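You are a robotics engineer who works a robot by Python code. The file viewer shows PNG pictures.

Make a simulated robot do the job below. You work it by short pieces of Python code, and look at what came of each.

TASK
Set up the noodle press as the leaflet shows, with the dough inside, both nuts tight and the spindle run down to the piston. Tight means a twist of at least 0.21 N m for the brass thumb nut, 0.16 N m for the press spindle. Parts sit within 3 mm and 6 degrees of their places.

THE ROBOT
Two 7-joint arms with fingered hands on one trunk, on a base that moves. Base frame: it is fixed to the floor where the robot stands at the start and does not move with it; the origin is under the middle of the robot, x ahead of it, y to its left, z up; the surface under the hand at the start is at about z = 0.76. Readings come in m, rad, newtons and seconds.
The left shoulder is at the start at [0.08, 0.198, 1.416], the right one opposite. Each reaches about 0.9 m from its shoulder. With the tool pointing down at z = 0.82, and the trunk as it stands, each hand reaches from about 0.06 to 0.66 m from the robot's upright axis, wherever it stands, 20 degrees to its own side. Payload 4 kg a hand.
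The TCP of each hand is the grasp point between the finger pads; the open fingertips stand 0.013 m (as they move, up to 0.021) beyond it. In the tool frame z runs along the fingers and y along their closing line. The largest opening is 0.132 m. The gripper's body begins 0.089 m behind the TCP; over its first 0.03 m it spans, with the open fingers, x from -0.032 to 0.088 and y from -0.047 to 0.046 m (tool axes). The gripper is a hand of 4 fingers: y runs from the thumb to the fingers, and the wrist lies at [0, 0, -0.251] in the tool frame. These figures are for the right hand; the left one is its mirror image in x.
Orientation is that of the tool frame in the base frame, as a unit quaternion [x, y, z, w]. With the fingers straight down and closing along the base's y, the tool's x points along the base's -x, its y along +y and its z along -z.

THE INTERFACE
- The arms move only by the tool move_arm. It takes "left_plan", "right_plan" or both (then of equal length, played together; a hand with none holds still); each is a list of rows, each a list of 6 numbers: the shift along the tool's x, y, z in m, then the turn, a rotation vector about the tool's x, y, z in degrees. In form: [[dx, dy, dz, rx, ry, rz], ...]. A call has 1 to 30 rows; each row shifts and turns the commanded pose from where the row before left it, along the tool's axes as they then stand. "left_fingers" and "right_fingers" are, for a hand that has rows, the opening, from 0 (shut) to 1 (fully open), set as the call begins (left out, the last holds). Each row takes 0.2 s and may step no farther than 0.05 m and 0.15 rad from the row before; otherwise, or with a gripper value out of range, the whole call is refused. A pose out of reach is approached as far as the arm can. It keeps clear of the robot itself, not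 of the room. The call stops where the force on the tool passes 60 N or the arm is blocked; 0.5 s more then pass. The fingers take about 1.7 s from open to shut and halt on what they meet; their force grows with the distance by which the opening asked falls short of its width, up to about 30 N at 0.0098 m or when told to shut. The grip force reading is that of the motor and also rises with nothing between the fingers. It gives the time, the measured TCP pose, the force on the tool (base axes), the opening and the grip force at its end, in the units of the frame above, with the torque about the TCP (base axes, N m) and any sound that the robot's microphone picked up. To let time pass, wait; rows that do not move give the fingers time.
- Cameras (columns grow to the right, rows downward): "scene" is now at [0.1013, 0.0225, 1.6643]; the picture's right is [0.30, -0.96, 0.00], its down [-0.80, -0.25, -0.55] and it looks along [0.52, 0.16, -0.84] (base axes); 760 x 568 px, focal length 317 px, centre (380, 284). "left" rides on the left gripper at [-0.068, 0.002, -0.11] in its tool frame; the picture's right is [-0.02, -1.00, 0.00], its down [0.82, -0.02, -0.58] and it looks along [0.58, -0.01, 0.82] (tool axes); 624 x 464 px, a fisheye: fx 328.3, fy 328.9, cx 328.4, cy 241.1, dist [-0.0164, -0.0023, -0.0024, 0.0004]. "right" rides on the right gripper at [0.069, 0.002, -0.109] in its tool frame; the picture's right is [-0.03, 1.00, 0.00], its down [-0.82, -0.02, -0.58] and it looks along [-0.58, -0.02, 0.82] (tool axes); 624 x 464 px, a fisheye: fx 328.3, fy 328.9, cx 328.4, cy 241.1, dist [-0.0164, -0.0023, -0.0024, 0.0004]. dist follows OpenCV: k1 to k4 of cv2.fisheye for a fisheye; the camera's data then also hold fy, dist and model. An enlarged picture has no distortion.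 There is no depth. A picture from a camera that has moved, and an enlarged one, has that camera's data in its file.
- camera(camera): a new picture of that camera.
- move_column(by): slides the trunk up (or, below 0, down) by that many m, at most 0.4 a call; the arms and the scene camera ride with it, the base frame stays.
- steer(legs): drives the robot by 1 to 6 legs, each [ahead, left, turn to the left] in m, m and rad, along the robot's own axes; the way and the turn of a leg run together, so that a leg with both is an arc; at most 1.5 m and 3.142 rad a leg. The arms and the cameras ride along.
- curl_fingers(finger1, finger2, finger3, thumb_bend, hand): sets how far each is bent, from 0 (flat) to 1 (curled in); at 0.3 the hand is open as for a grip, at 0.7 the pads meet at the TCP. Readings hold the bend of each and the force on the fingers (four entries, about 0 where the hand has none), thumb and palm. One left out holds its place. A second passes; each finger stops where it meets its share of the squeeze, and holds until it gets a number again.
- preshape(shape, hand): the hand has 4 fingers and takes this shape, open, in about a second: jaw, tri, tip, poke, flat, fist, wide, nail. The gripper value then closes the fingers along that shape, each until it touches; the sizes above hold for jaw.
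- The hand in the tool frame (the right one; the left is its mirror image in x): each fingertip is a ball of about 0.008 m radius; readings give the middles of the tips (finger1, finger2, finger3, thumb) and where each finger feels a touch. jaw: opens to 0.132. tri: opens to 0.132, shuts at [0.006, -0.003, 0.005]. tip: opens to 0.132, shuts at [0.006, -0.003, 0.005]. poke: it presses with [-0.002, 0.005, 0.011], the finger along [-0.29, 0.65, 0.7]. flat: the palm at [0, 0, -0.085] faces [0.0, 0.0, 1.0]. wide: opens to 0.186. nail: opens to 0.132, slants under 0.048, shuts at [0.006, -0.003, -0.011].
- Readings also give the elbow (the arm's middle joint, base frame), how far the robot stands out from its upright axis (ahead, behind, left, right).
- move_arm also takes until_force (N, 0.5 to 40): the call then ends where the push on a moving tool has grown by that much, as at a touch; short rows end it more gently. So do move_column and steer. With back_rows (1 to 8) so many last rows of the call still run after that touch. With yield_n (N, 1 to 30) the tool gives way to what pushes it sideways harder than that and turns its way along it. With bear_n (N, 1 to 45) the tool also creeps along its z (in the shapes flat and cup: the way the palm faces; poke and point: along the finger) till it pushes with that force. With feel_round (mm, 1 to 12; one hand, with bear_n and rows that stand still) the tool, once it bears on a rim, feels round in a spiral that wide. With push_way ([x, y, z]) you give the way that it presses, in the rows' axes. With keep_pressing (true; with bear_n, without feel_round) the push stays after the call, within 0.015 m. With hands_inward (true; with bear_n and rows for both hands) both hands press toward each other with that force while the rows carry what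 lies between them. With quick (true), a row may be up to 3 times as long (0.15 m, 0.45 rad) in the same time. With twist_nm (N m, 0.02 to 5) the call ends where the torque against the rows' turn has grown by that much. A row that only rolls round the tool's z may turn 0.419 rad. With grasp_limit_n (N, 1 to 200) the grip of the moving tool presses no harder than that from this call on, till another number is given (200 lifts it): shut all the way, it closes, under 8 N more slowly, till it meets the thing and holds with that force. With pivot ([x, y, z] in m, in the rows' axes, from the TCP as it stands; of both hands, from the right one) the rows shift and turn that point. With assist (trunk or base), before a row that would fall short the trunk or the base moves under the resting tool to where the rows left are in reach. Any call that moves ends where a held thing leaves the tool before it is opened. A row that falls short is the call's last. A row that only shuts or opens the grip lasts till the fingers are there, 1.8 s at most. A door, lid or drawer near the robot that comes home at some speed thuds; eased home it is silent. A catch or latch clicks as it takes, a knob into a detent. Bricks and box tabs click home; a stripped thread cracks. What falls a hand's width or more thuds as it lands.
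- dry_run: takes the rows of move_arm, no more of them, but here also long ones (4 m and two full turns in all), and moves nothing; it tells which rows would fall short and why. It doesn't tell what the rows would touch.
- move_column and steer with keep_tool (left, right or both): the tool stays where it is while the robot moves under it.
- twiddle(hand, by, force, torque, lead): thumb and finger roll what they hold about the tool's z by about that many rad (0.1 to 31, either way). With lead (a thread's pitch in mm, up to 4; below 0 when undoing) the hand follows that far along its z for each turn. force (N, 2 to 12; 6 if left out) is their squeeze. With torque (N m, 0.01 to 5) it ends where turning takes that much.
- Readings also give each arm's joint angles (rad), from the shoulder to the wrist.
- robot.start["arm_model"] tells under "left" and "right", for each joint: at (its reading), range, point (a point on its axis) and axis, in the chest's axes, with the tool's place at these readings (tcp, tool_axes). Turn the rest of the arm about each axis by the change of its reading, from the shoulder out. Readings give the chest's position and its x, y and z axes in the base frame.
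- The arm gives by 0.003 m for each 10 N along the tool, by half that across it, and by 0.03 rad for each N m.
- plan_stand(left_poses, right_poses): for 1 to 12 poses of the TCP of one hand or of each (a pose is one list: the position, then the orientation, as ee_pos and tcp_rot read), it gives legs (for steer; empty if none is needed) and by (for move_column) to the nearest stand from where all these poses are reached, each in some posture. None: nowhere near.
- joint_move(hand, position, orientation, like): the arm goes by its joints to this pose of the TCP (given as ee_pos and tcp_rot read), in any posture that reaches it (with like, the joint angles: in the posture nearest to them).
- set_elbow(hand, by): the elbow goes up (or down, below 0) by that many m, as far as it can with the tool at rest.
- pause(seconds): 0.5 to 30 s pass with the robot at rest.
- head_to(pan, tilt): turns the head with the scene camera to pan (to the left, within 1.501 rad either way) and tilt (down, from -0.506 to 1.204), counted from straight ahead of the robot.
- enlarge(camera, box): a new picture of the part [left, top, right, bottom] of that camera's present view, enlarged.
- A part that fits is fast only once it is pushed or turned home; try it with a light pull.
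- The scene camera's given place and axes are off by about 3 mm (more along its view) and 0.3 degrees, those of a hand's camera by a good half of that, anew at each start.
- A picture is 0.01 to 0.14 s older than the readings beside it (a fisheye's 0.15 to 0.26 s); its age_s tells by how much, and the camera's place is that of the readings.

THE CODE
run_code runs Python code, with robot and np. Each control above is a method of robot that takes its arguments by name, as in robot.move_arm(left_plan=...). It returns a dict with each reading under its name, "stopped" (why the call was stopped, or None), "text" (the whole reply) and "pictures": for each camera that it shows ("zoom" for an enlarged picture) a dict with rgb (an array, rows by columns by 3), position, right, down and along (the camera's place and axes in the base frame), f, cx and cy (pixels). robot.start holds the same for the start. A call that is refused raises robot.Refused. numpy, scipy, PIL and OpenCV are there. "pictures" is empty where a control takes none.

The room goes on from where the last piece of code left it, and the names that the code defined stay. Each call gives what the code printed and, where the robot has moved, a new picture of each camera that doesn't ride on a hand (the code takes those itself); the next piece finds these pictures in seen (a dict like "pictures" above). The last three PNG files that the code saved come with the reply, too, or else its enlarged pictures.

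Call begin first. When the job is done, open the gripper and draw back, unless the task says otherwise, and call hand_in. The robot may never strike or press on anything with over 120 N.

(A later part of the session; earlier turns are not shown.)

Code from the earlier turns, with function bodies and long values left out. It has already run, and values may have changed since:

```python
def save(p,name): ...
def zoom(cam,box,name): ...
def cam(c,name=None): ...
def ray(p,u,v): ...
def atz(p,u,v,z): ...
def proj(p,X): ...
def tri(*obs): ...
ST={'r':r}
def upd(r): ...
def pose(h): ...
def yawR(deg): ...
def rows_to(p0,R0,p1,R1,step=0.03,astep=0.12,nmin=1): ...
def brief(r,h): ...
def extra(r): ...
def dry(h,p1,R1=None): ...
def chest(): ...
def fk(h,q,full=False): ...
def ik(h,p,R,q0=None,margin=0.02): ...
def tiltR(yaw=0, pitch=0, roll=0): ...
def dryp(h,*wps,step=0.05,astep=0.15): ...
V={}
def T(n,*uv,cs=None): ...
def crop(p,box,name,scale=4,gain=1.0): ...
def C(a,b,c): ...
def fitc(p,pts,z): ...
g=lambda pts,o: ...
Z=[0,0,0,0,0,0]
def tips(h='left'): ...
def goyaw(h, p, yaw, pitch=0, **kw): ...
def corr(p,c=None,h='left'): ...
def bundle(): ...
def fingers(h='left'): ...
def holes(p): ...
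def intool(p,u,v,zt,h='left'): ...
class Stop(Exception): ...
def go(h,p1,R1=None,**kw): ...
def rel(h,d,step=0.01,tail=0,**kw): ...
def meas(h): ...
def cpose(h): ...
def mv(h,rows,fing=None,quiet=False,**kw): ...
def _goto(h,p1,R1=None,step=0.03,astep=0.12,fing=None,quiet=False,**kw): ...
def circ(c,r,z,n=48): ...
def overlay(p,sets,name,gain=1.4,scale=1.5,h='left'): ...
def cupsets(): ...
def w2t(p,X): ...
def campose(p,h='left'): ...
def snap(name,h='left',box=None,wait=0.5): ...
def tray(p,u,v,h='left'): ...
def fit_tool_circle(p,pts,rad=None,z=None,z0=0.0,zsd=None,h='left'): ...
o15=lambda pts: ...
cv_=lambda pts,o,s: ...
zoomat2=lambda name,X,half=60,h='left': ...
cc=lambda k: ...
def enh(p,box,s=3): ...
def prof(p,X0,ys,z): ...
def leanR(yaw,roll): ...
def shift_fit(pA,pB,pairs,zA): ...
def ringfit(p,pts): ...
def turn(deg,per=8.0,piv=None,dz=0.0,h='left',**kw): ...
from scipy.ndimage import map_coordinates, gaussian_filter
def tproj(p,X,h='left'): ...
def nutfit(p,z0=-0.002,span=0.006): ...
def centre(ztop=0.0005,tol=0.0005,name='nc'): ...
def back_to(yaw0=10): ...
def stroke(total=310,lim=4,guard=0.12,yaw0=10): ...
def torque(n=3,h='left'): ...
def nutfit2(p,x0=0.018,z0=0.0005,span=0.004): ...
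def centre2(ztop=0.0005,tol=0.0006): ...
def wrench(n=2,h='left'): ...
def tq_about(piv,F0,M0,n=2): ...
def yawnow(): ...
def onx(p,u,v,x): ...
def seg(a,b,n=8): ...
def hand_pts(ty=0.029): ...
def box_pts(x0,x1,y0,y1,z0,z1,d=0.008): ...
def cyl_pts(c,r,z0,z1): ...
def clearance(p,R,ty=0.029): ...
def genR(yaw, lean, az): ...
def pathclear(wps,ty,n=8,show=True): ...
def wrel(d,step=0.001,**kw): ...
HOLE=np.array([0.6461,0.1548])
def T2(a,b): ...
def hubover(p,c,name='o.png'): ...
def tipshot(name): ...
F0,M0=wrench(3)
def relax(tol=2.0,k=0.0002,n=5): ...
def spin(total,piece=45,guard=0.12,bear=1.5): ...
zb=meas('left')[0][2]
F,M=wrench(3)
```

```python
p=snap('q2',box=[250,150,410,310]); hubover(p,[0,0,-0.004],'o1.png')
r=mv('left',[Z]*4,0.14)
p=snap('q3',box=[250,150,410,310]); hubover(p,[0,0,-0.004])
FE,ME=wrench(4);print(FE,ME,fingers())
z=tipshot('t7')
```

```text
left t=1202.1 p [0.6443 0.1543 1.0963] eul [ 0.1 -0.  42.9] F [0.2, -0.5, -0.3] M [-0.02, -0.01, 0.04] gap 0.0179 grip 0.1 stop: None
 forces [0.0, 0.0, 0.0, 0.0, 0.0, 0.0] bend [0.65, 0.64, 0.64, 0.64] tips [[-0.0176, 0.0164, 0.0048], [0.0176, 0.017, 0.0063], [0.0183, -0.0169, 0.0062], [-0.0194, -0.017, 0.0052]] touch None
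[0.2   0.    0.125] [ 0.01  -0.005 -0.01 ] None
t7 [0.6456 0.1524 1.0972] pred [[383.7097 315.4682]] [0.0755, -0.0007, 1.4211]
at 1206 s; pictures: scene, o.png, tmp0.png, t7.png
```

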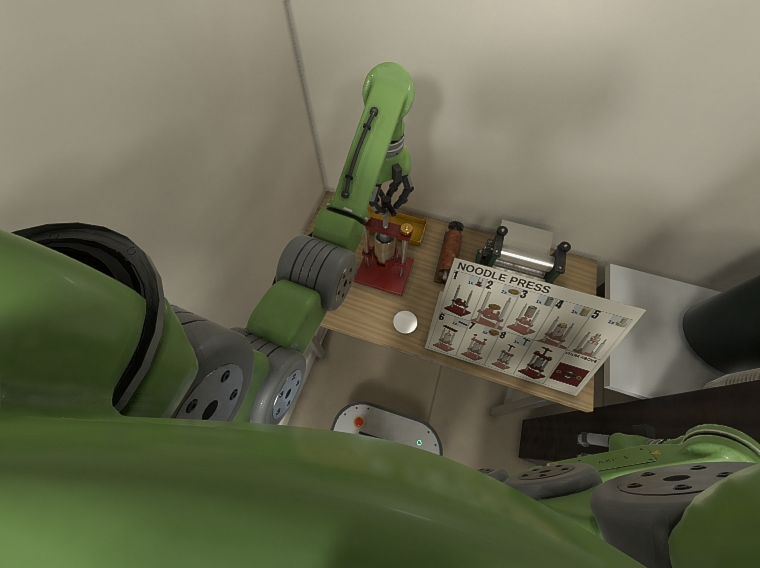

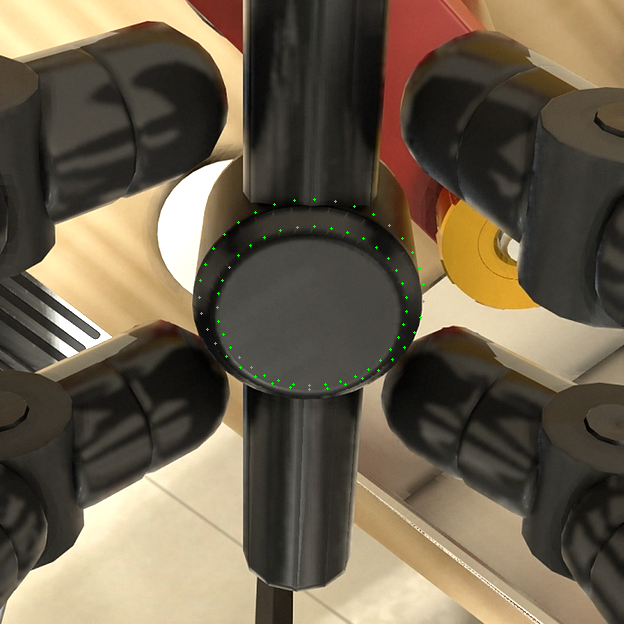

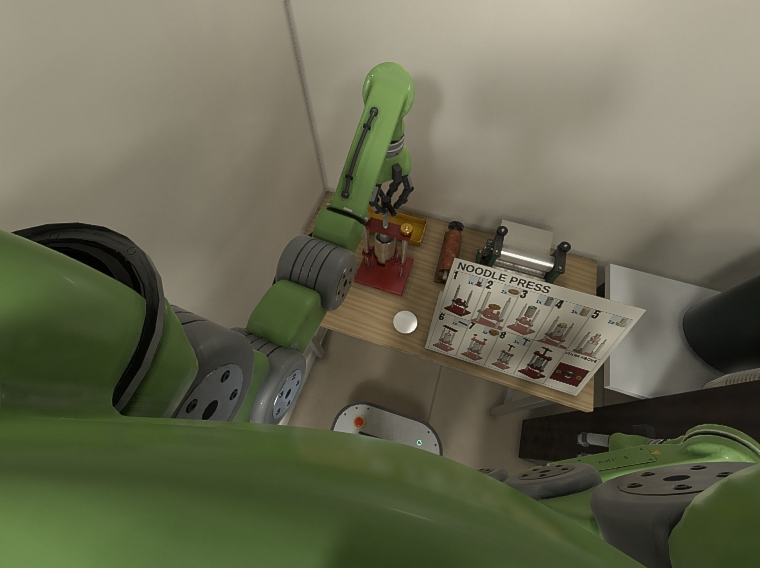

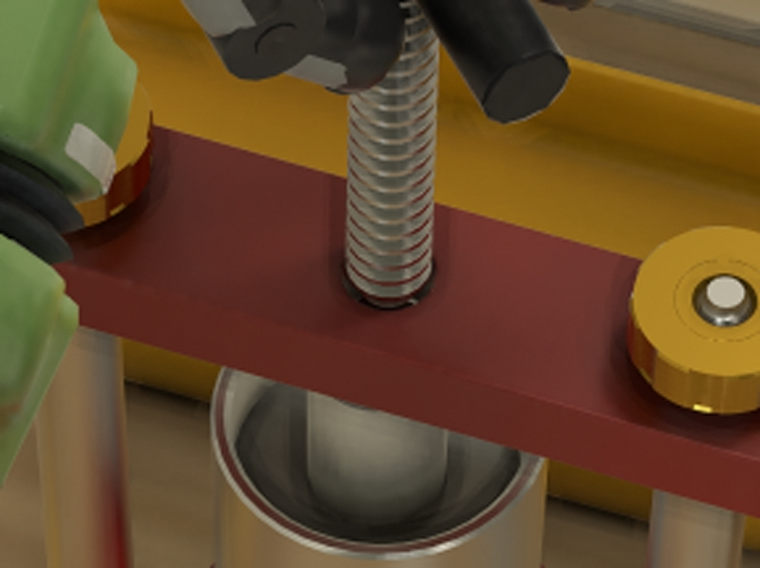

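```python
def hubfit(p,z0=-0.004,span=0.004):
    g=np.log(np.asarray(p['rgb']).astype(float).mean(2)+8); g=gaussian_filter(g,1.5)
    gy,gx=np.gradient(g); q=corr(p);P,R=p['tcp']
    def score(c):
        s=0
        for rad,dz in ((0.012,0.002),(0.010,0.0)):
            uv=proj(q,P+R.apply(circ(np.array(c)+[0,0,dz],rad,c[2]+dz,72))); n=uv-uv.mean(0); n/=np.linalg.norm(n,axis=1)[:,None]
            d=map_coordinates(gx,[uv[:,1],uv[:,0]],order=1)*n[:,0]+map_coordinates(gy,[uv[:,1],uv[:,0]],order=1)*n[:,1]
            s+=np.minimum(np.abs(d),0.05).mean()
        return s
    cand=sorted([(score((x,y,z0)),x,y) for x in np.arange(-span,span,0.0003) for y in np.arange(-span,span,0.0003)],reverse=True)
    s,x,y=cand[0]; return np.array([x,y,z0]),s
for k,zz in (('p7',-0.004),('p8',-0.004),('q3',-0.006),('p6',-0.004),('p5',-0.010)): print(k,hubfit(V[k],zz))
SPN={'ztcp':1.0978,'yaw':-317.1}   # neutral grip height and unwrapped hand yaw of the handle
def regrip(yaw,lim=8):
    r=mv('left',[Z]*3,0.25,quiet=True)
    r=go('left',np.r_[HOLE,SPN['ztcp']+0.023],None,step=0.006,quiet=True)
    r=turn(-(yaw-SPN['yaw']),per=15,quiet=True); assert not r['stopped'] and 'out of reach' not in r['text'],r['text']
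    SPN['yaw']=yaw; ST['yawleft']=yaw
    r=go('left',np.r_[HOLE,SPN['ztcp']+0.012],tiltR(yaw),step=0.004,quiet=True)
    r=go('left',np.r_[HOLE,SPN['ztcp']],tiltR(yaw),step=0.003,quiet=True,until_force=3)
    for i in range(3):
        p=snap('hb',box=[250,150,410,310]); c,s=hubfit(p,-0.004+(meas('left')[0][2]-SPN['ztcp'])); print('  hub',c*1000,'%.3f'%s,meas('left')[0])
        if np.linalg.norm(c[:2])<0.0008 or i==2: break
        rel('left',[c[0],c[1],0],0.002,tail=1,quiet=True)
    hubover(p,c)
    r=mv('left',[Z]*6,0.0,grasp_limit_n=lim,quiet=True); fingers()
    return r
F0,M0=FE,ME
r=regrip(-137.1)
print(wrench(2))
```

```text
p7 (array([-0.001 ,  0.0002, -0.004 ]), np.float64(0.08580844266769971))
p8 (array([-0.0016,  0.0011, -0.004 ]), np.float64(0.08598543392902397))
q3 (array([-0.0007,  0.0005, -0.006 ]), np.float64(0.08952689376885875))
p6 (array([-0.001 ,  0.0005, -0.004 ]), np.float64(0.08908744420195275))
p5 (array([-0.0019, -0.0013, -0.01  ]), np.float64(0.08838596781607264))
  hub [-0.1  0.8 -4.3] 0.085 [0.6471 0.1564 1.0975]
  hub [-0.1 -0.1 -4.4] 0.085 [0.6462 0.1552 1.0974]
 forces [6.9, 7.6, 7.7, 0.0, 6.1, 0.0] bend [0.68, 0.68, 0.67, 0.66] tips [[-0.0187, 0.0119, 0.0044], [0.0179, 0.0117, 0.0048], [0.0183, -0.0121, 0.0048], [-0.0191, -0.0133, 0.0051]] touch [[-0.0177, 0.0062, 0.0041], [0.0177, 0.0068, 0.0037], [0.0181, -0.0071, 0.0042], [-0.0197, -0.0069, 0.0042]]
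(array([-0.25, -1.3 , -0.4 ]), array([-0.005, -0.04 ,  0.02 ]))
at 1219 s; pictures: scene, hb.png, o.png
```

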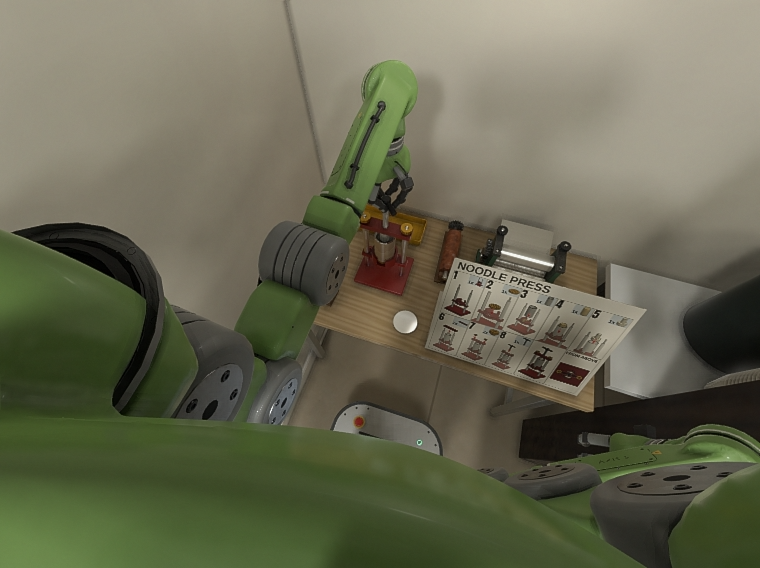

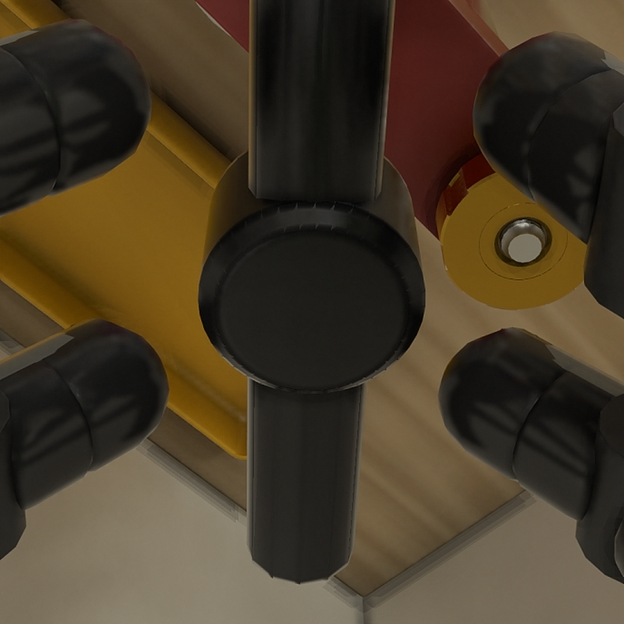

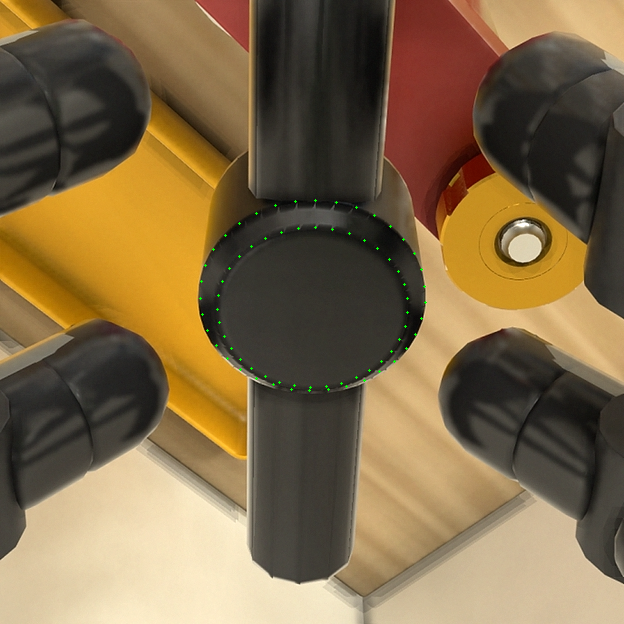

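```python
PITCH=0.004
def halfturn(total=180,guard=0.10):
    y0=yawnow(); zs=meas('left')[0][2]; done=0
    while done<total-1:
        d=min(60,total-done); ya=yawnow()
        r=turn(d,per=7.5,bear_n=1.2,twist_nm=guard,quiet=True)
        dd=(ya-yawnow()+10)%360-10; done+=d; SPN['yaw']-=dd; SPN['ztcp']-=PITCH*dd/360
        F,M=wrench(2)
        print('yaw %.1f z %.4f (exp %.4f)'%(SPN['yaw'],meas('left')[0][2],SPN['ztcp']),F-F0,'tq %.3f'%(M-M0)[2],r['stopped'])
        if np.linalg.norm((F-F0)[:2])>3.5: relax(tol=2.5)
        if r['stopped']: break
    ST['yawleft']=SPN['yaw']; return r
r=halfturn()
for i in range(2):
    if r['stopped']: break
    regrip(SPN['yaw']+180); r=halfturn(180+SPN['yaw']+137)
z=tipshot('t8')
```

```text
yaw -197.4 z 1.0947 (exp 1.0971) [-0.2   -0.45   2.225] tq 0.025 None
yaw -257.5 z 1.0942 (exp 1.0965) [-3.05  -1.2    1.025] tq 0.025 None
yaw -317.7 z 1.0936 (exp 1.0958) [-3.65  -1.25   1.125] tq 0.050 None
   side [-4.25  -0.75   1.575] M [-0.015  0.01   0.04 ] [0.6457 0.1535 1.0936]
   side [-1.5   -0.4   -0.075] M [-0.01  0.01  0.03] [0.6455 0.1535 1.0938]
  hub [-0.1     0.5    -4.3929] 0.086 [0.6458 0.1551 1.0954]
 forces [6.7, 7.6, 7.5, 0.0, 8.3, 0.0] bend [0.67, 0.67, 0.68, 0.68] tips [[-0.0181, 0.0129, 0.0047], [0.0182, 0.0131, 0.0056], [0.0181, -0.012, 0.0052], [-0.0195, -0.011, 0.0049]] touch [[-0.0194, 0.0079, 0.0038], [0.0177, 0.0071, 0.0037], [0.0193, -0.0072, 0.004], [-0.0187, -0.0052, 0.004]]
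yaw -198.0 z 1.0935 (exp 1.0951) [-0.85   0.75   1.775] tq 0.025 None
yaw -258.1 z 1.0927 (exp 1.0945) [-0.65  -0.25   0.675] tq 0.030 None
yaw -317.3 z 1.0934 (exp 1.0938) [-0.1   -0.35  -0.525] tq 0.025 None
  hub [ 1.1     0.5    -3.6979] 0.083 [0.6465 0.1554 1.0941]
  hub [-0.1     0.2    -2.7979] 0.082 [0.6467 0.1556 1.095 ]
 forces [6.7, 6.7, 7.0, 0.0, 7.0, 0.0] bend [0.67, 0.68, 0.67, 0.67] tips [[-0.0182, 0.0127, 0.0053], [0.0188, 0.0117, 0.0052], [0.0176, -0.0128, 0.0059], [-0.0192, -0.012, 0.0052]] touch [[-0.0196, 0.0079, 0.0033], [0.018, 0.006, 0.0035], [0.0192, -0.0078, 0.0044], [-0.0188, -0.0065, 0.0041]]
yaw -197.4 z 1.0922 (exp 1.0931) [ 0.6   -1.05   1.725] tq 0.035 None
yaw -257.5 z 1.0908 (exp 1.0925) [-2.3   -3.35   1.075] tq 0.045 None
   side [-2.35  -3.05   0.825] M [-0.015  0.035  0.045] [0.646  0.154  1.0908]
   side [ 0.3   -2.2    0.775] M [-0.     0.015  0.045] [0.6458 0.154  1.0907]
yaw -317.4 z 1.0913 (exp 1.0918) [-3.1   -1.85   1.425] tq 0.065 None
   side [-2.85  -1.6    2.325] M [ 0.01  -0.015  0.04 ] [0.6449 0.1534 1.0913]
   side [-0.25  -2.55   1.225] M [-0.04  -0.015  0.045] [0.6446 0.1535 1.0912]
   side [-0.15  -0.8   -0.075] M [-0.01   0.015  0.02 ] [0.6446 0.1534 1.0913]
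t8 [0.6446 0.1534 1.0914] pred [[392.3129 323.8225]] [0.0748, 0.0002, 1.4191]
at 1281 s; pictures: scene, o.png, tmp0.png, t8.png
```

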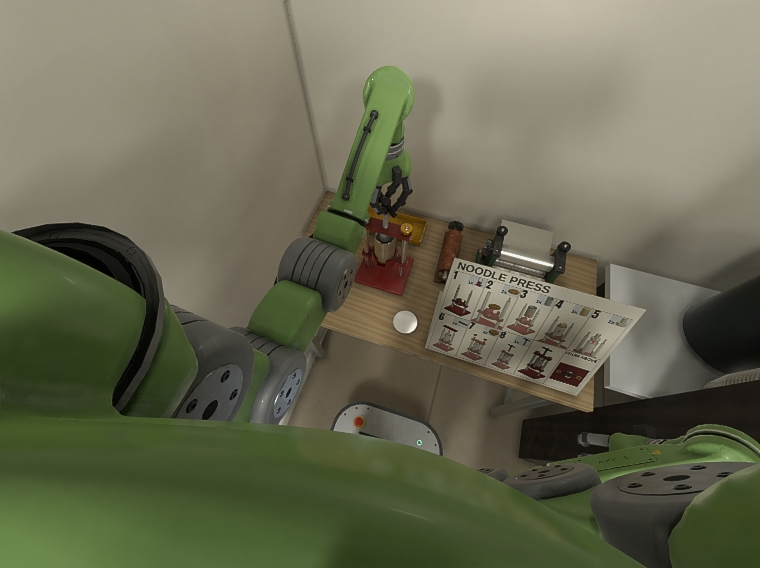

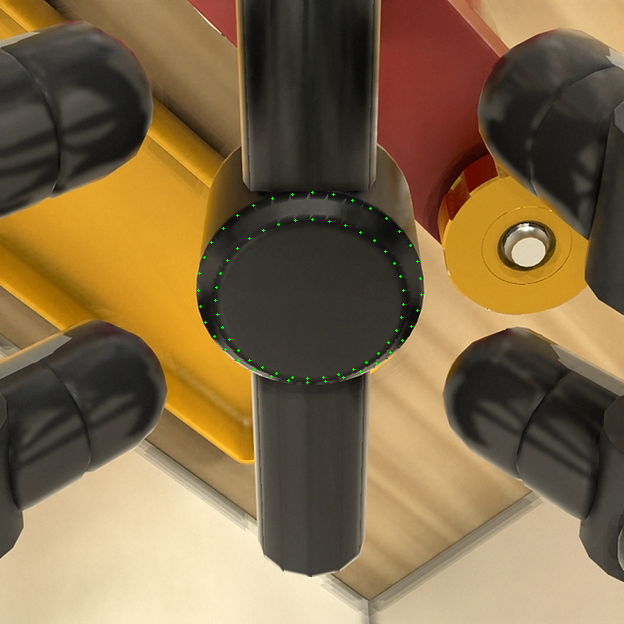

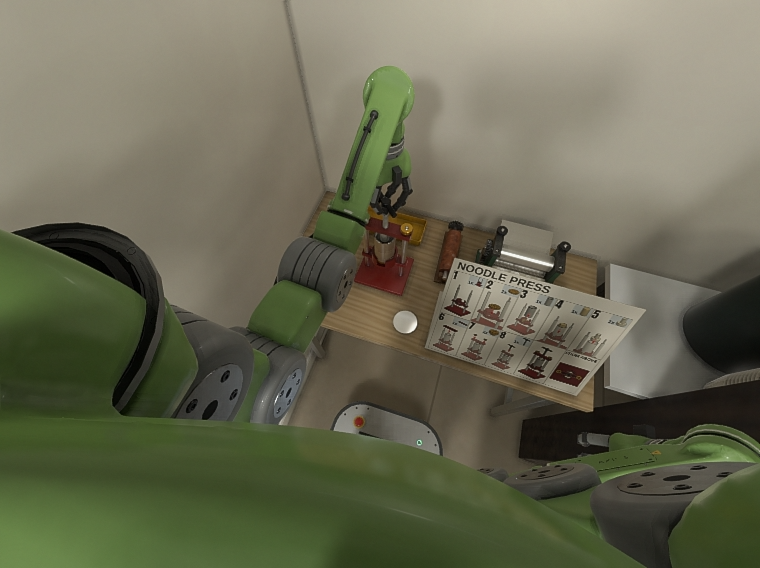

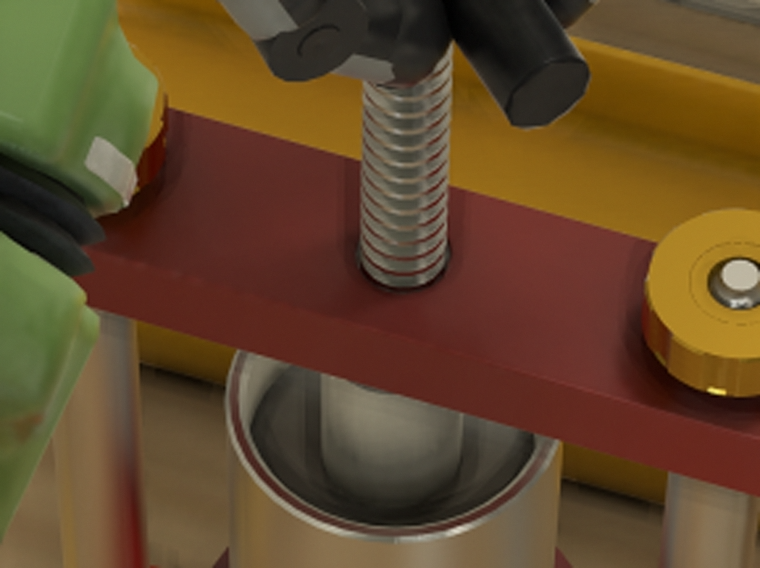

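```python
for i in range(4):
    if r['stopped']: break
    regrip(SPN['yaw']+180); r=halfturn(180+SPN['yaw']+137)
z=tipshot('t9')
```

```text
hub [-0.1    -0.1    -4.8969] 0.085 [0.6465 0.1544 1.0909]
 forces [6.0, 6.9, 8.0, 0.0, 6.8, 0.0] bend [0.67, 0.68, 0.67, 0.68] tips [[-0.0179, 0.0145, 0.004], [0.0178, 0.0122, 0.0048], [0.0181, -0.0116, 0.0047], [-0.0189, -0.0117, 0.0056]] touch [[-0.0185, 0.0075, 0.004], [0.0187, 0.007, 0.0042], [0.0189, -0.0074, 0.0033], [-0.0174, -0.0048, 0.0046]]
yaw -197.4 z 1.0888 (exp 1.0911) [-0.75   2.15   1.775] tq 0.025 None
yaw -257.5 z 1.0886 (exp 1.0905) [-0.1   -0.8   -0.025] tq 0.010 None
yaw -317.3 z 1.0872 (exp 1.0898) [-0.2   -2.55   0.825] tq 0.040 None
  hub [ 0.2    -0.4    -4.4979] 0.083 [0.6466 0.1537 1.0893]
 forces [7.9, 6.3, 7.9, 0.0, 8.2, 0.0] bend [0.67, 0.69, 0.67, 0.68] tips [[-0.0184, 0.0122, 0.0054], [0.0182, 0.0113, 0.005], [0.0175, -0.0137, 0.0049], [-0.0189, -0.0124, 0.0058]] touch [[-0.0188, 0.007, 0.0044], [0.0178, 0.0049, 0.0034], [0.0192, -0.0086, 0.0042], [-0.0179, -0.0065, 0.0041]]
yaw -196.9 z 1.0878 (exp 1.0891) [-1.5   -0.45   0.475] tq 0.035 None
yaw -257.1 z 1.0858 (exp 1.0885) [-4.    -1.2    1.325] tq 0.050 None
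   side [-4.05  -0.95   1.425] M [-0.03   0.02   0.045] [0.6465 0.1543 1.0858]
   side [-1.75  -0.8    0.075] M [-0.055 -0.015  0.015] [0.6461 0.1542 1.0858]
yaw -316.8 z 1.0809 (exp 1.0878) [-3.95   0.3   -1.025] tq 0.045 None
   side [-3.35   0.35  -0.775] M [-0.025 -0.03   0.065] [0.6461 0.1546 1.0808]
   side [-2.6   -0.65  -2.225] M [0.035 0.02  0.03 ] [0.646  0.1548 1.0805]
   side [ 1.    -0.2   -3.275] M [-0.01 -0.01  0.02] [0.6456 0.1549 1.0807]
  hub [ 2.6     0.2    -3.3029] 0.082 [0.6464 0.1543 1.0885]
  hub [-1.3     0.2    -3.1029] 0.084 [0.6488 0.1567 1.0887]
  hub [-1.6    -0.1    -5.1029] 0.088 [0.6486 0.1548 1.0867]
 forces [7.6, 7.1, 7.9, 0.0, 7.9, 0.1] bend [0.67, 0.68, 0.67, 0.68] tips [[-0.0176, 0.0126, 0.0059], [0.0181, 0.0109, 0.0049], [0.0179, -0.0132, 0.0061], [-0.0188, -0.0121, 0.0056]] touch [[-0.0194, 0.0078, 0.0043], [0.0173, 0.0057, 0.0041], [0.0188, -0.0079, 0.0045], [-0.0179, -0.0051, 0.0044]]
yaw -196.8 z 1.0845 (exp 1.0871) [ 0.8   -2.6    1.875] tq 0.070 None
yaw -257.0 z 1.0830 (exp 1.0865) [-1.85  -3.25   0.375] tq 0.040 None
   side [-1.1   -3.25  -0.125] M [-0.02 -0.02  0.05] [0.6458 0.1532 1.083 ]
   side [-1.05  -2.75   0.475] M [-0.01  -0.005  0.055] [0.646  0.1533 1.083 ]
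   side [-0.25  -1.    -0.175] M [-0.03   0.02   0.035] [0.6459 0.1531 1.083 ]
yaw -317.4 z 1.0758 (exp 1.0858) [-2.1   -0.35  -2.025] tq 0.050 None
  hub [ 1.4     0.2    -2.9964] 0.083 [0.6455 0.1545 1.0868]
  hub [-0.4     0.2    -3.1964] 0.086 [0.6476 0.1554 1.0866]
 forces [8.5, 7.6, 7.9, 0.0, 8.4, 0.0] bend [0.66, 0.68, 0.67, 0.69] tips [[-0.0181, 0.0139, 0.0049], [0.0186, 0.0103, 0.005], [0.0181, -0.0131, 0.0057], [-0.0195, -0.0109, 0.0054]] touch [[-0.0191, 0.0088, 0.005], [0.0174, 0.0055, 0.0043], [0.0189, -0.0078, 0.0055], [-0.0178, -0.0049, 0.0052]]
yaw -197.3 z 1.0859 (exp 1.0851) [ 1.    -0.2    0.175] tq 0.045 None
yaw -257.7 z 1.0843 (exp 1.0845) [ 0.8   -2.9    1.625] tq 0.040 None
yaw -317.4 z 1.0837 (exp 1.0838) [-2.3   -3.75   2.075] tq 0.045 None
   side [-2.95  -3.7    0.975] M [-0.05   0.005  0.055] [0.6456 0.1539 1.0839]
   side [-0.1   -2.75   1.175] M [-0.025  0.025  0.055] [0.6454 0.154  1.084 ]
   side [ 0.15  -1.15   1.875] M [-0.035  0.005  0.01 ] [0.6453 0.1539 1.0839]
t9 [0.6453 0.1539 1.0839] pred [[388.4939 318.8624]] [0.0741, -0.0003, 1.4231]
at 1389 s; pictures: scene, o.png, tmp0.png, t9.png
```

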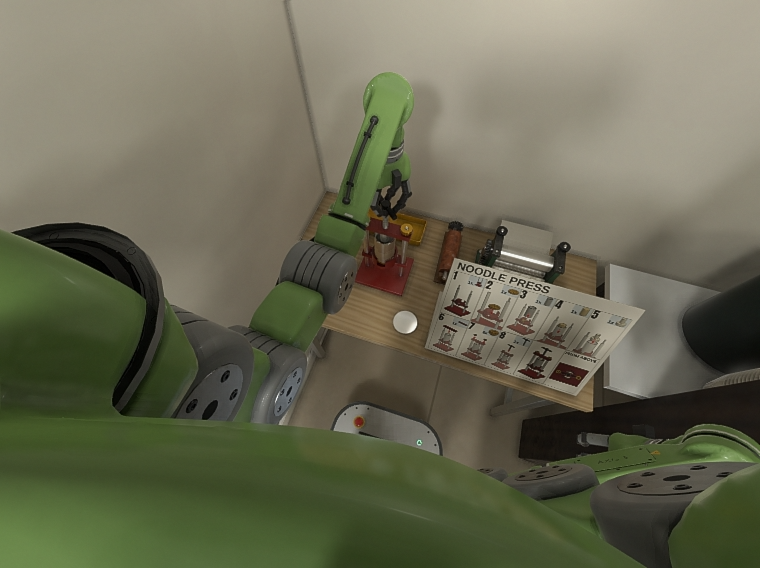

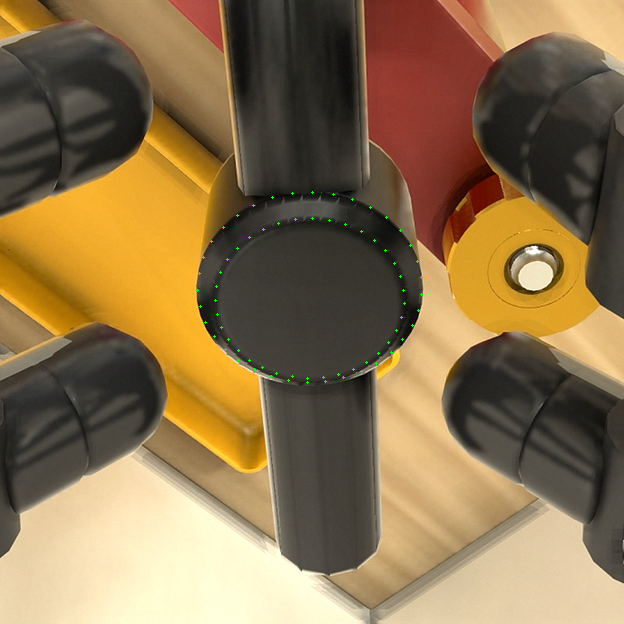

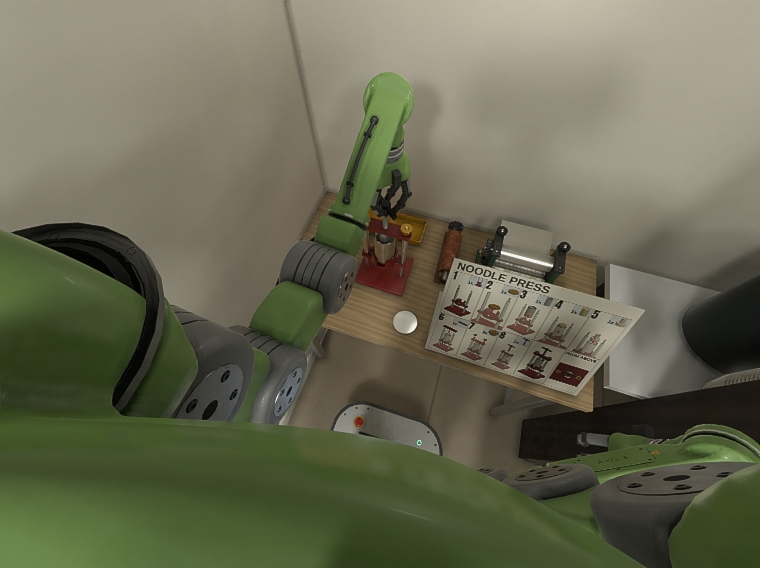

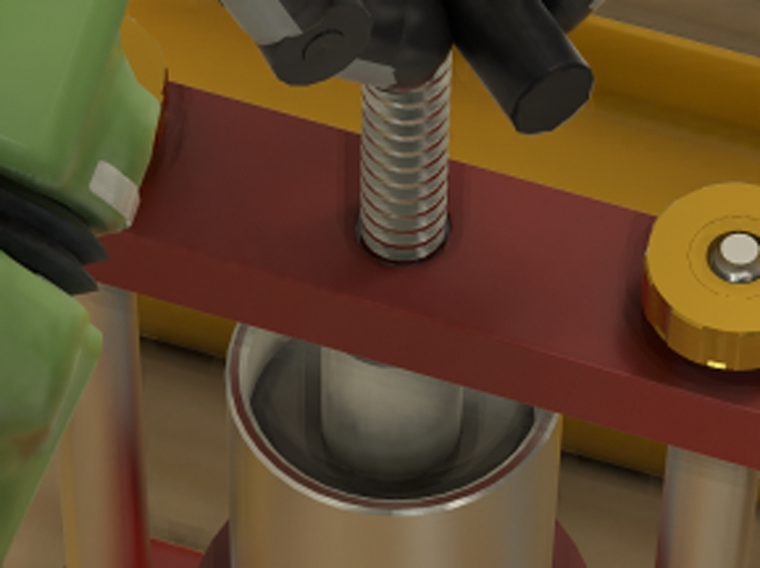

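```python
def halfturn(total=180,guard=0.09,piece=45):
    done=0
    while done<total-1:
        d=min(piece,total-done); ya=yawnow()
        r=turn(d,per=5,dz=PITCH*d/360,twist_nm=guard,quiet=True)
        dd=(ya-yawnow()+10)%360-10; done+=d; SPN['yaw']-=dd; SPN['ztcp']-=PITCH*dd/360
        F,M=wrench(2)
        print('yaw %.1f z %.4f (exp %.4f)'%(SPN['yaw'],meas('left')[0][2],SPN['ztcp']),F-F0,'tq %.3f'%(M-M0)[2],r['stopped'])
        if np.linalg.norm((F-F0)[:2])>3.5: relax(tol=2.5)
        if (M-M0)[2]>0.11 and not r['stopped']: r=dict(r); r['stopped']='torque'
        if r['stopped']: break
    ST['yawleft']=SPN['yaw']; return r
SPN['ztcp']+=0.001
regrip(SPN['yaw']+184,lim=10); r=halfturn(180)
if not r['stopped']:
    regrip(SPN['yaw']+180,lim=10); r=halfturn(180)
z=tipshot('t10')
```

```text
hub [-0.1     0.8    -3.3968] 0.086 [0.6459 0.1554 1.0854]
  hub [ 0.2     0.2    -3.5968] 0.086 [0.6462 0.1548 1.0852]
 forces [9.5, 9.6, 8.5, 0.1, 10.6, 0.0] bend [0.67, 0.68, 0.67, 0.68] tips [[-0.0183, 0.0116, 0.0056], [0.0186, 0.0124, 0.0051], [0.0187, -0.0135, 0.0053], [-0.0191, -0.012, 0.0063]] touch [[-0.0179, 0.0067, 0.0046], [0.0183, 0.0065, 0.0051], [0.0186, -0.0068, 0.0034], [-0.0186, -0.0072, 0.0046]]
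yaw -178.0 z 1.0820 (exp 1.0843) [0.2   2.3   0.925] tq 0.030 None
yaw -223.4 z 1.0831 (exp 1.0838) [ 0.35  -1.    -0.475] tq 0.055 None
yaw -268.5 z 1.0820 (exp 1.0833) [1.55  2.1   1.825] tq 0.045 None
yaw -313.1 z 1.0822 (exp 1.0828) [0.    1.9   2.375] tq 0.015 None
  hub [-0.1     0.5    -4.6995] 0.087 [0.6458 0.1555 1.0821]
 forces [9.9, 9.1, 9.4, 0.0, 9.3, 0.1] bend [0.67, 0.68, 0.68, 0.68] tips [[-0.0182, 0.0123, 0.0065], [0.0183, 0.0122, 0.0047], [0.018, -0.0123, 0.0053], [-0.0174, -0.0118, 0.0053]] touch [[-0.018, 0.0062, 0.004], [0.0179, 0.0073, 0.0041], [0.0178, -0.0077, 0.0038], [-0.0189, -0.0065, 0.0042]]
   > stopped in row 8 (left hand): the torque grew by the amount asked; the commanded pose is now the measured one
yaw -166.1 z 1.0800 (exp 1.0824) [ 0.     0.1   -0.275] tq -0.050 stopped in row 8 (left hand): the torque grew by the amount asked; the commanded pose is now the measured one
t10 [0.6461 0.154  1.08  ] pred [[389.7375 323.2666]] [0.0766, -0.0012, 1.4191]
at 1430 s; pictures: scene, o.png, tmp0.png, t10.png
```

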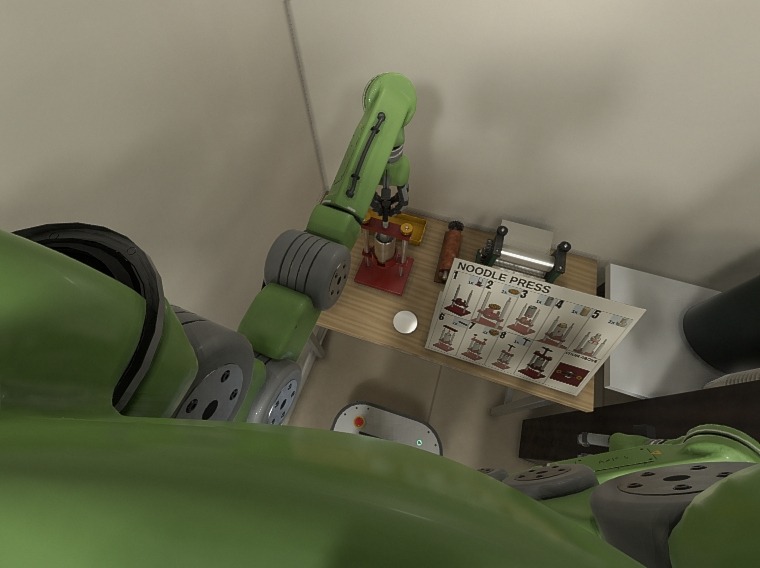

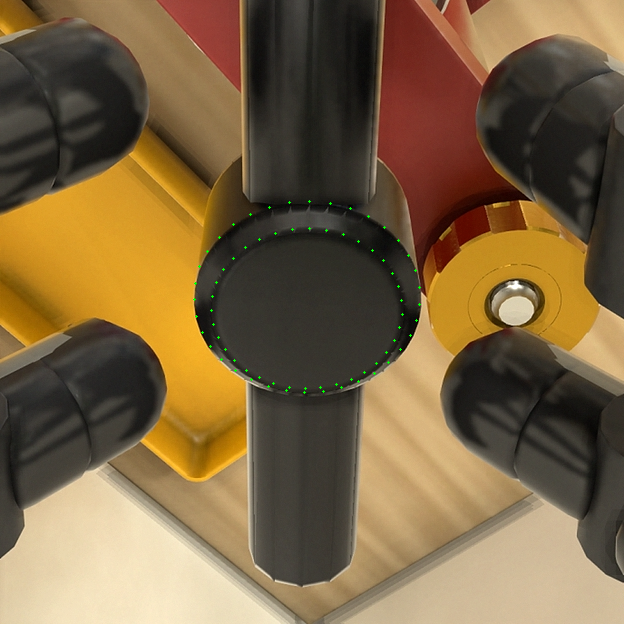

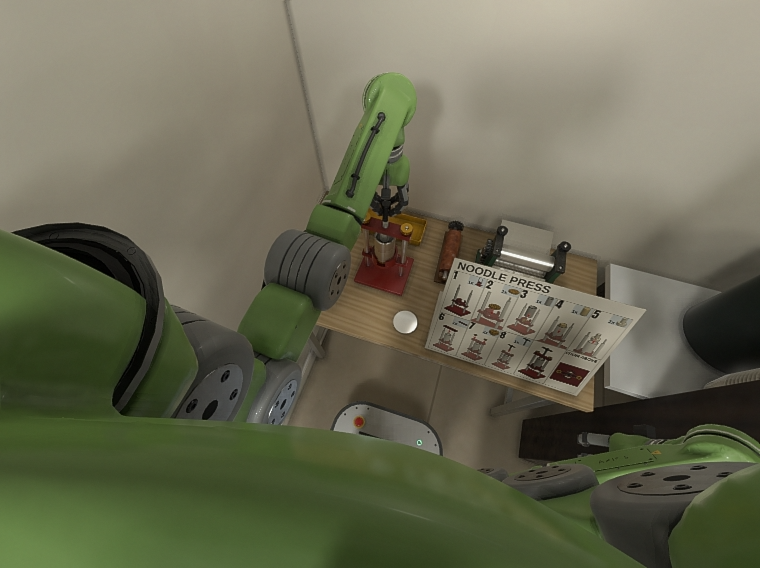

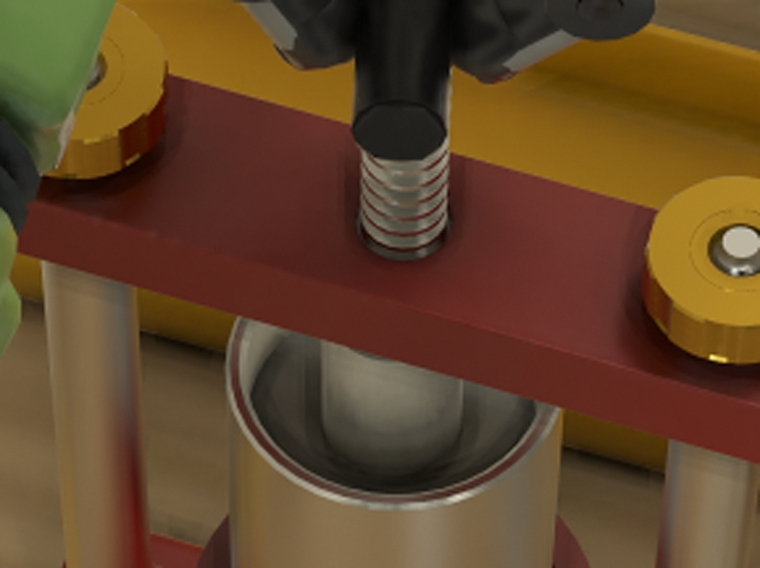

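```python
def probe(step=5,n=20,lim=0.12,ymin=-325):
    for i in range(n):
        if SPN['yaw']-step<ymin: return 'range'
        ya=yawnow()
        r=mv('left',[[0,0,PITCH*step/720,0,0,step/2]]*2+[Z],quiet=True)
        dd=(ya-yawnow()+10)%360-10; SPN['yaw']-=dd; SPN['ztcp']-=PITCH*dd/360; ST['yawleft']=SPN['yaw']
        F,M=wrench(3); t=(M-M0)[2]
        print('yaw %.1f z %.4f'%(SPN['yaw'],meas('left')[0][2]),np.round(F-F0,1),'tq %.3f'%t,r['stopped'] or '')
        if t>lim or r['stopped']: return 'torque'
        if np.linalg.norm((F-F0)[:2])>4: relax(tol=2.5)
print(probe(5,10))
```

```text
yaw -170.6 z 1.0798 [ 0.8 -2.5  0.2] tq 0.177 
torque
at 1432 s; pictures: scene
```

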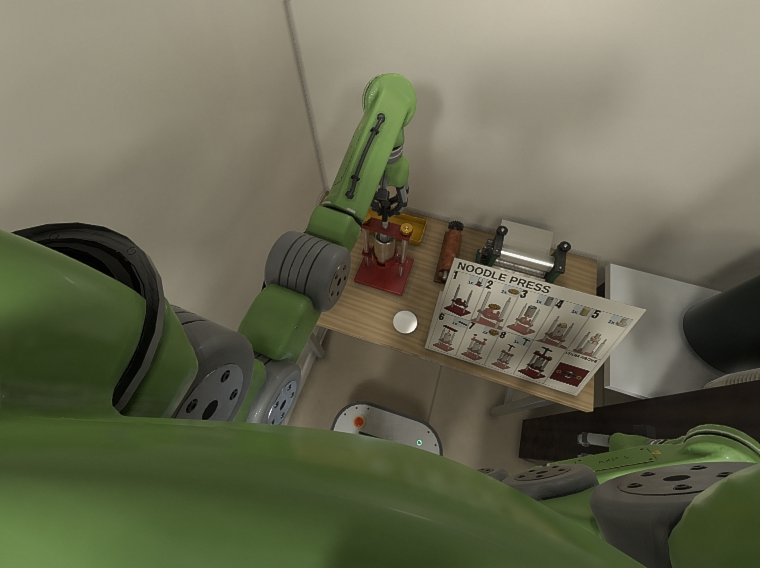

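```python
p=snap('k0',box=[230,40,430,280])
r=mv('left',[Z]*4,0.0,grasp_limit_n=14,quiet=True)
print(wrench(4)[1]-M0)
print(probe(2,12,lim=0.235))
F,M=wrench(6);print(F-F0,M-M0); fingers()
p=snap('k1',box=[230,40,430,280])
```

```text
[-0.0375  0.015   0.1475]
yaw -172.5 z 1.0793 [-0.5 -0.9 -0.6] tq 0.200 
yaw -174.5 z 1.0793 [-1.1 -1.5 -0.7] tq 0.240 
torque
[-1.4    -0.6833 -0.3417] [-0.01    0.0017  0.2383]
 forces [14.5, 11.2, 14.3, 0.1, 11.3, 0.0] bend [0.67, 0.68, 0.67, 0.68] tips [[-0.0178, 0.0132, 0.0046], [0.0185, 0.0112, 0.005], [0.018, -0.0123, 0.0053], [-0.0173, -0.0097, 0.0039]] touch [[-0.019, 0.0075, 0.0043], [0.0177, 0.006, 0.0029], [0.0193, -0.0086, 0.0038], [-0.0179, -0.0055, 0.0031]]
at 1445 s; pictures: scene, k0.png, k1.png
```

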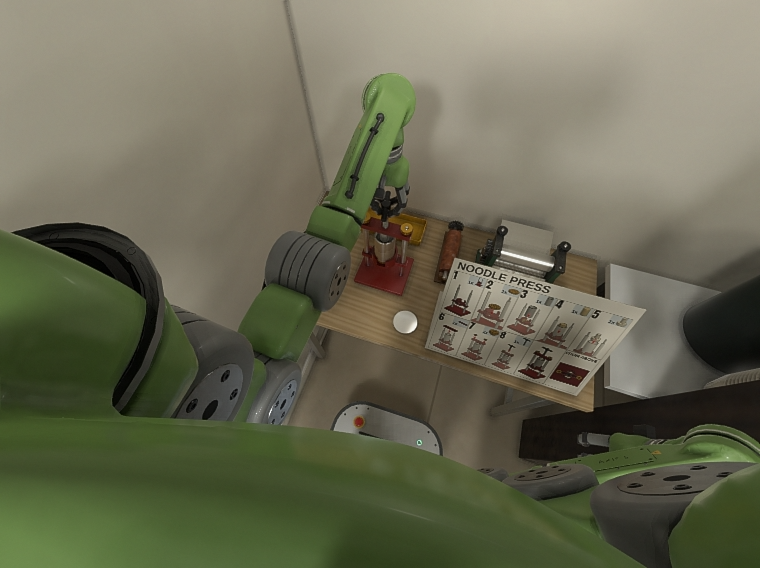

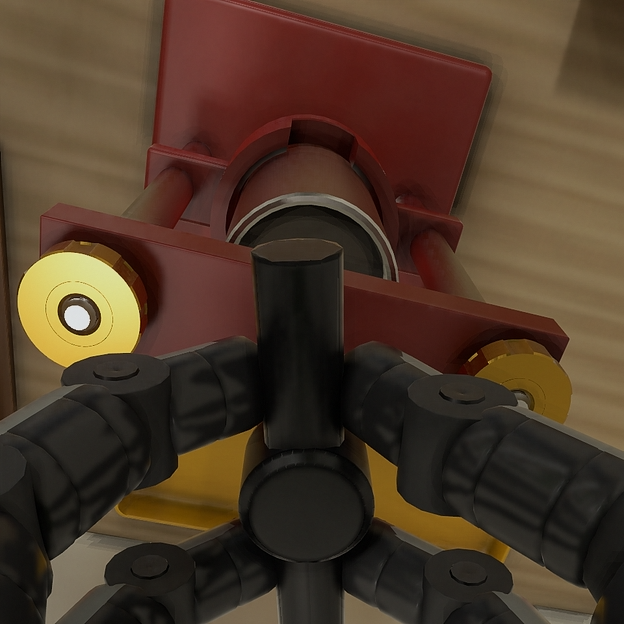

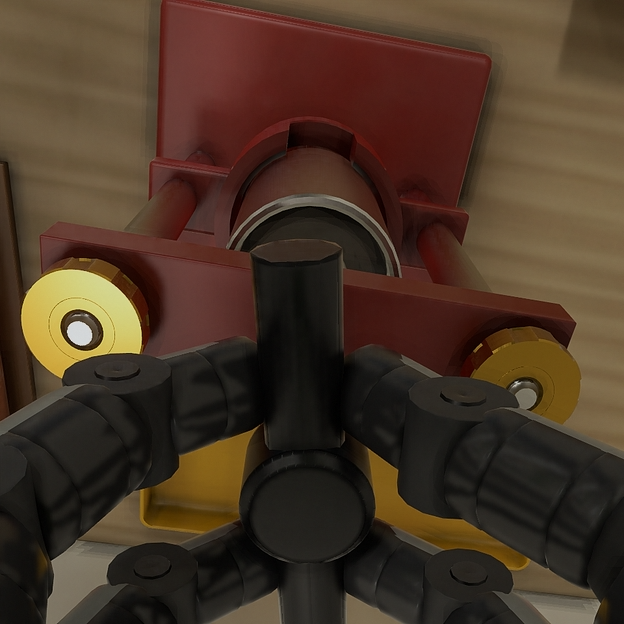

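```python
print(probe(1.2,1,lim=0.3))
F1,M1=wrench(6);print(F1-F0,M1-M0)
r=mv('left',[Z]*5,0.3,grasp_limit_n=200)
F2,M2=wrench(6);print('released',F2-F0,M2-M0,'twist held was %.3f'%(M1-M2)[2])
p=snap('k2',box=[230,40,430,280])
r=rel('left',[0,0,-0.035],0.005)
```

```text
yaw -175.4 z 1.0792 [ 2.3 -0.9 -0.7] tq 0.267 
None
[ 1.9    -0.1333 -0.3417] [-0.0133 -0.02    0.245 ]
left t=1454.2 p [0.6457 0.156  1.0804] eul [   0.1   -0.  -176. ] F [-0.5, -0.5, 0.3] M [0.01, 0.0, -0.05] gap 0.0398 grip 0.0 stop: None
released [-0.5     0.0833  0.0417] [-0.005   0.0083  0.0117] twist held was 0.233
left t=1460.4 p [0.6457 0.1563 1.1154] eul [   0.1   -0.  -176. ] F [-0.1, -0.2, 0.0] M [-0.03, -0.01, -0.03] gap 0.0398 grip 0.1 stop: None
at 1460 s; pictures: scene, k2.png
```

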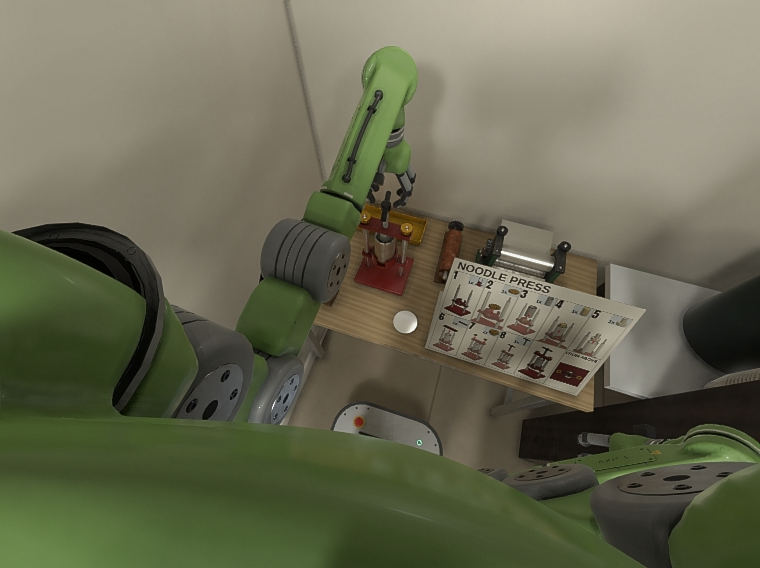

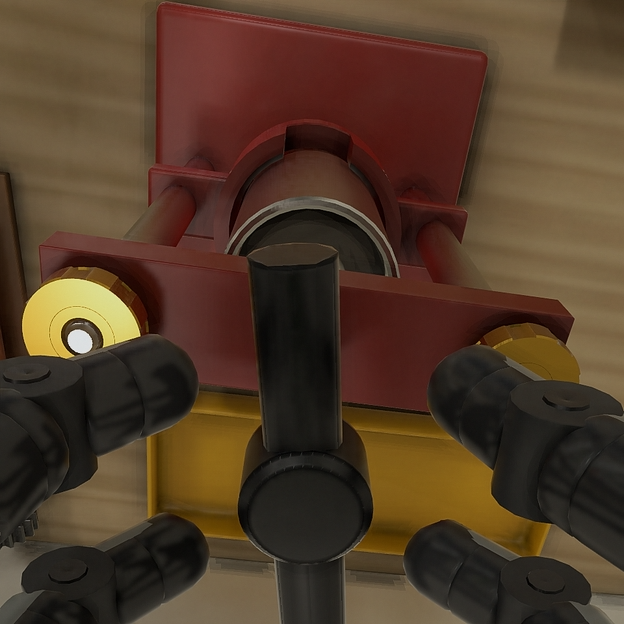

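```python
W=[((0.60,0.156,1.122),genR(-178,10,180)),((0.54,0.156,1.115),genR(-180,25,180)),((0.525,0.156,1.05),genR(-180,35,180)),((0.535,0.156,0.965),genR(-180,35,180))]
assert dryp('left',*W)
r=go('left',*W[0],step=0.012,astep=0.06,fing=0.7)
for w in W[1:]: r=go('left',*w,step=0.012,astep=0.06)
ST['yawleft']=-180
p=snap('f0'); uv=proj(corr(p),np.r_[HOLE,0.985])[0];print(uv)
p=snap('f1',box=[int(uv[0]-130),max(0,int(uv[1]-170)),int(uv[0]+130),int(uv[1]+90)])
p=snap('f2',box=[int(uv[0]-45),max(0,int(uv[1]-40)),int(uv[0]+45),int(uv[1]+50)])
```

```text
8 every row is in reach
left t=1461.8 p [0.5995 0.1553 1.1227] eul [   0.1   10.1 -178.4] F [0.4, -0.9, 1.0] M [-0.02, 0.05, 0.04] gap 0.0899 grip 0.1 stop: None
left t=1463.5 p [0.5404 0.1568 1.1143] eul [ -0.   25.2 179.9] F [-0.5, 0.2, 0.2] M [0.01, -0.01, 0.0] gap 0.0899 grip 0.0 stop: None
left t=1465.2 p [0.5242 0.1583 1.0503] eul [  0.4  34.8 180. ] F [-1.3, 0.0, 0.5] M [0.04, 0.01, -0.03] gap 0.0899 grip 0.1 stop: None
left t=1467.3 p [0.534  0.1558 0.9647] eul [ -0.   35.2 179.9] F [-0.3, 0.0, -0.5] M [0.0, -0.01, 0.02] gap 0.0899 grip 0.1 stop: None
[324.4692 311.2958]
at 1469 s; pictures: scene, f0.png, f1.png, f2.png
```

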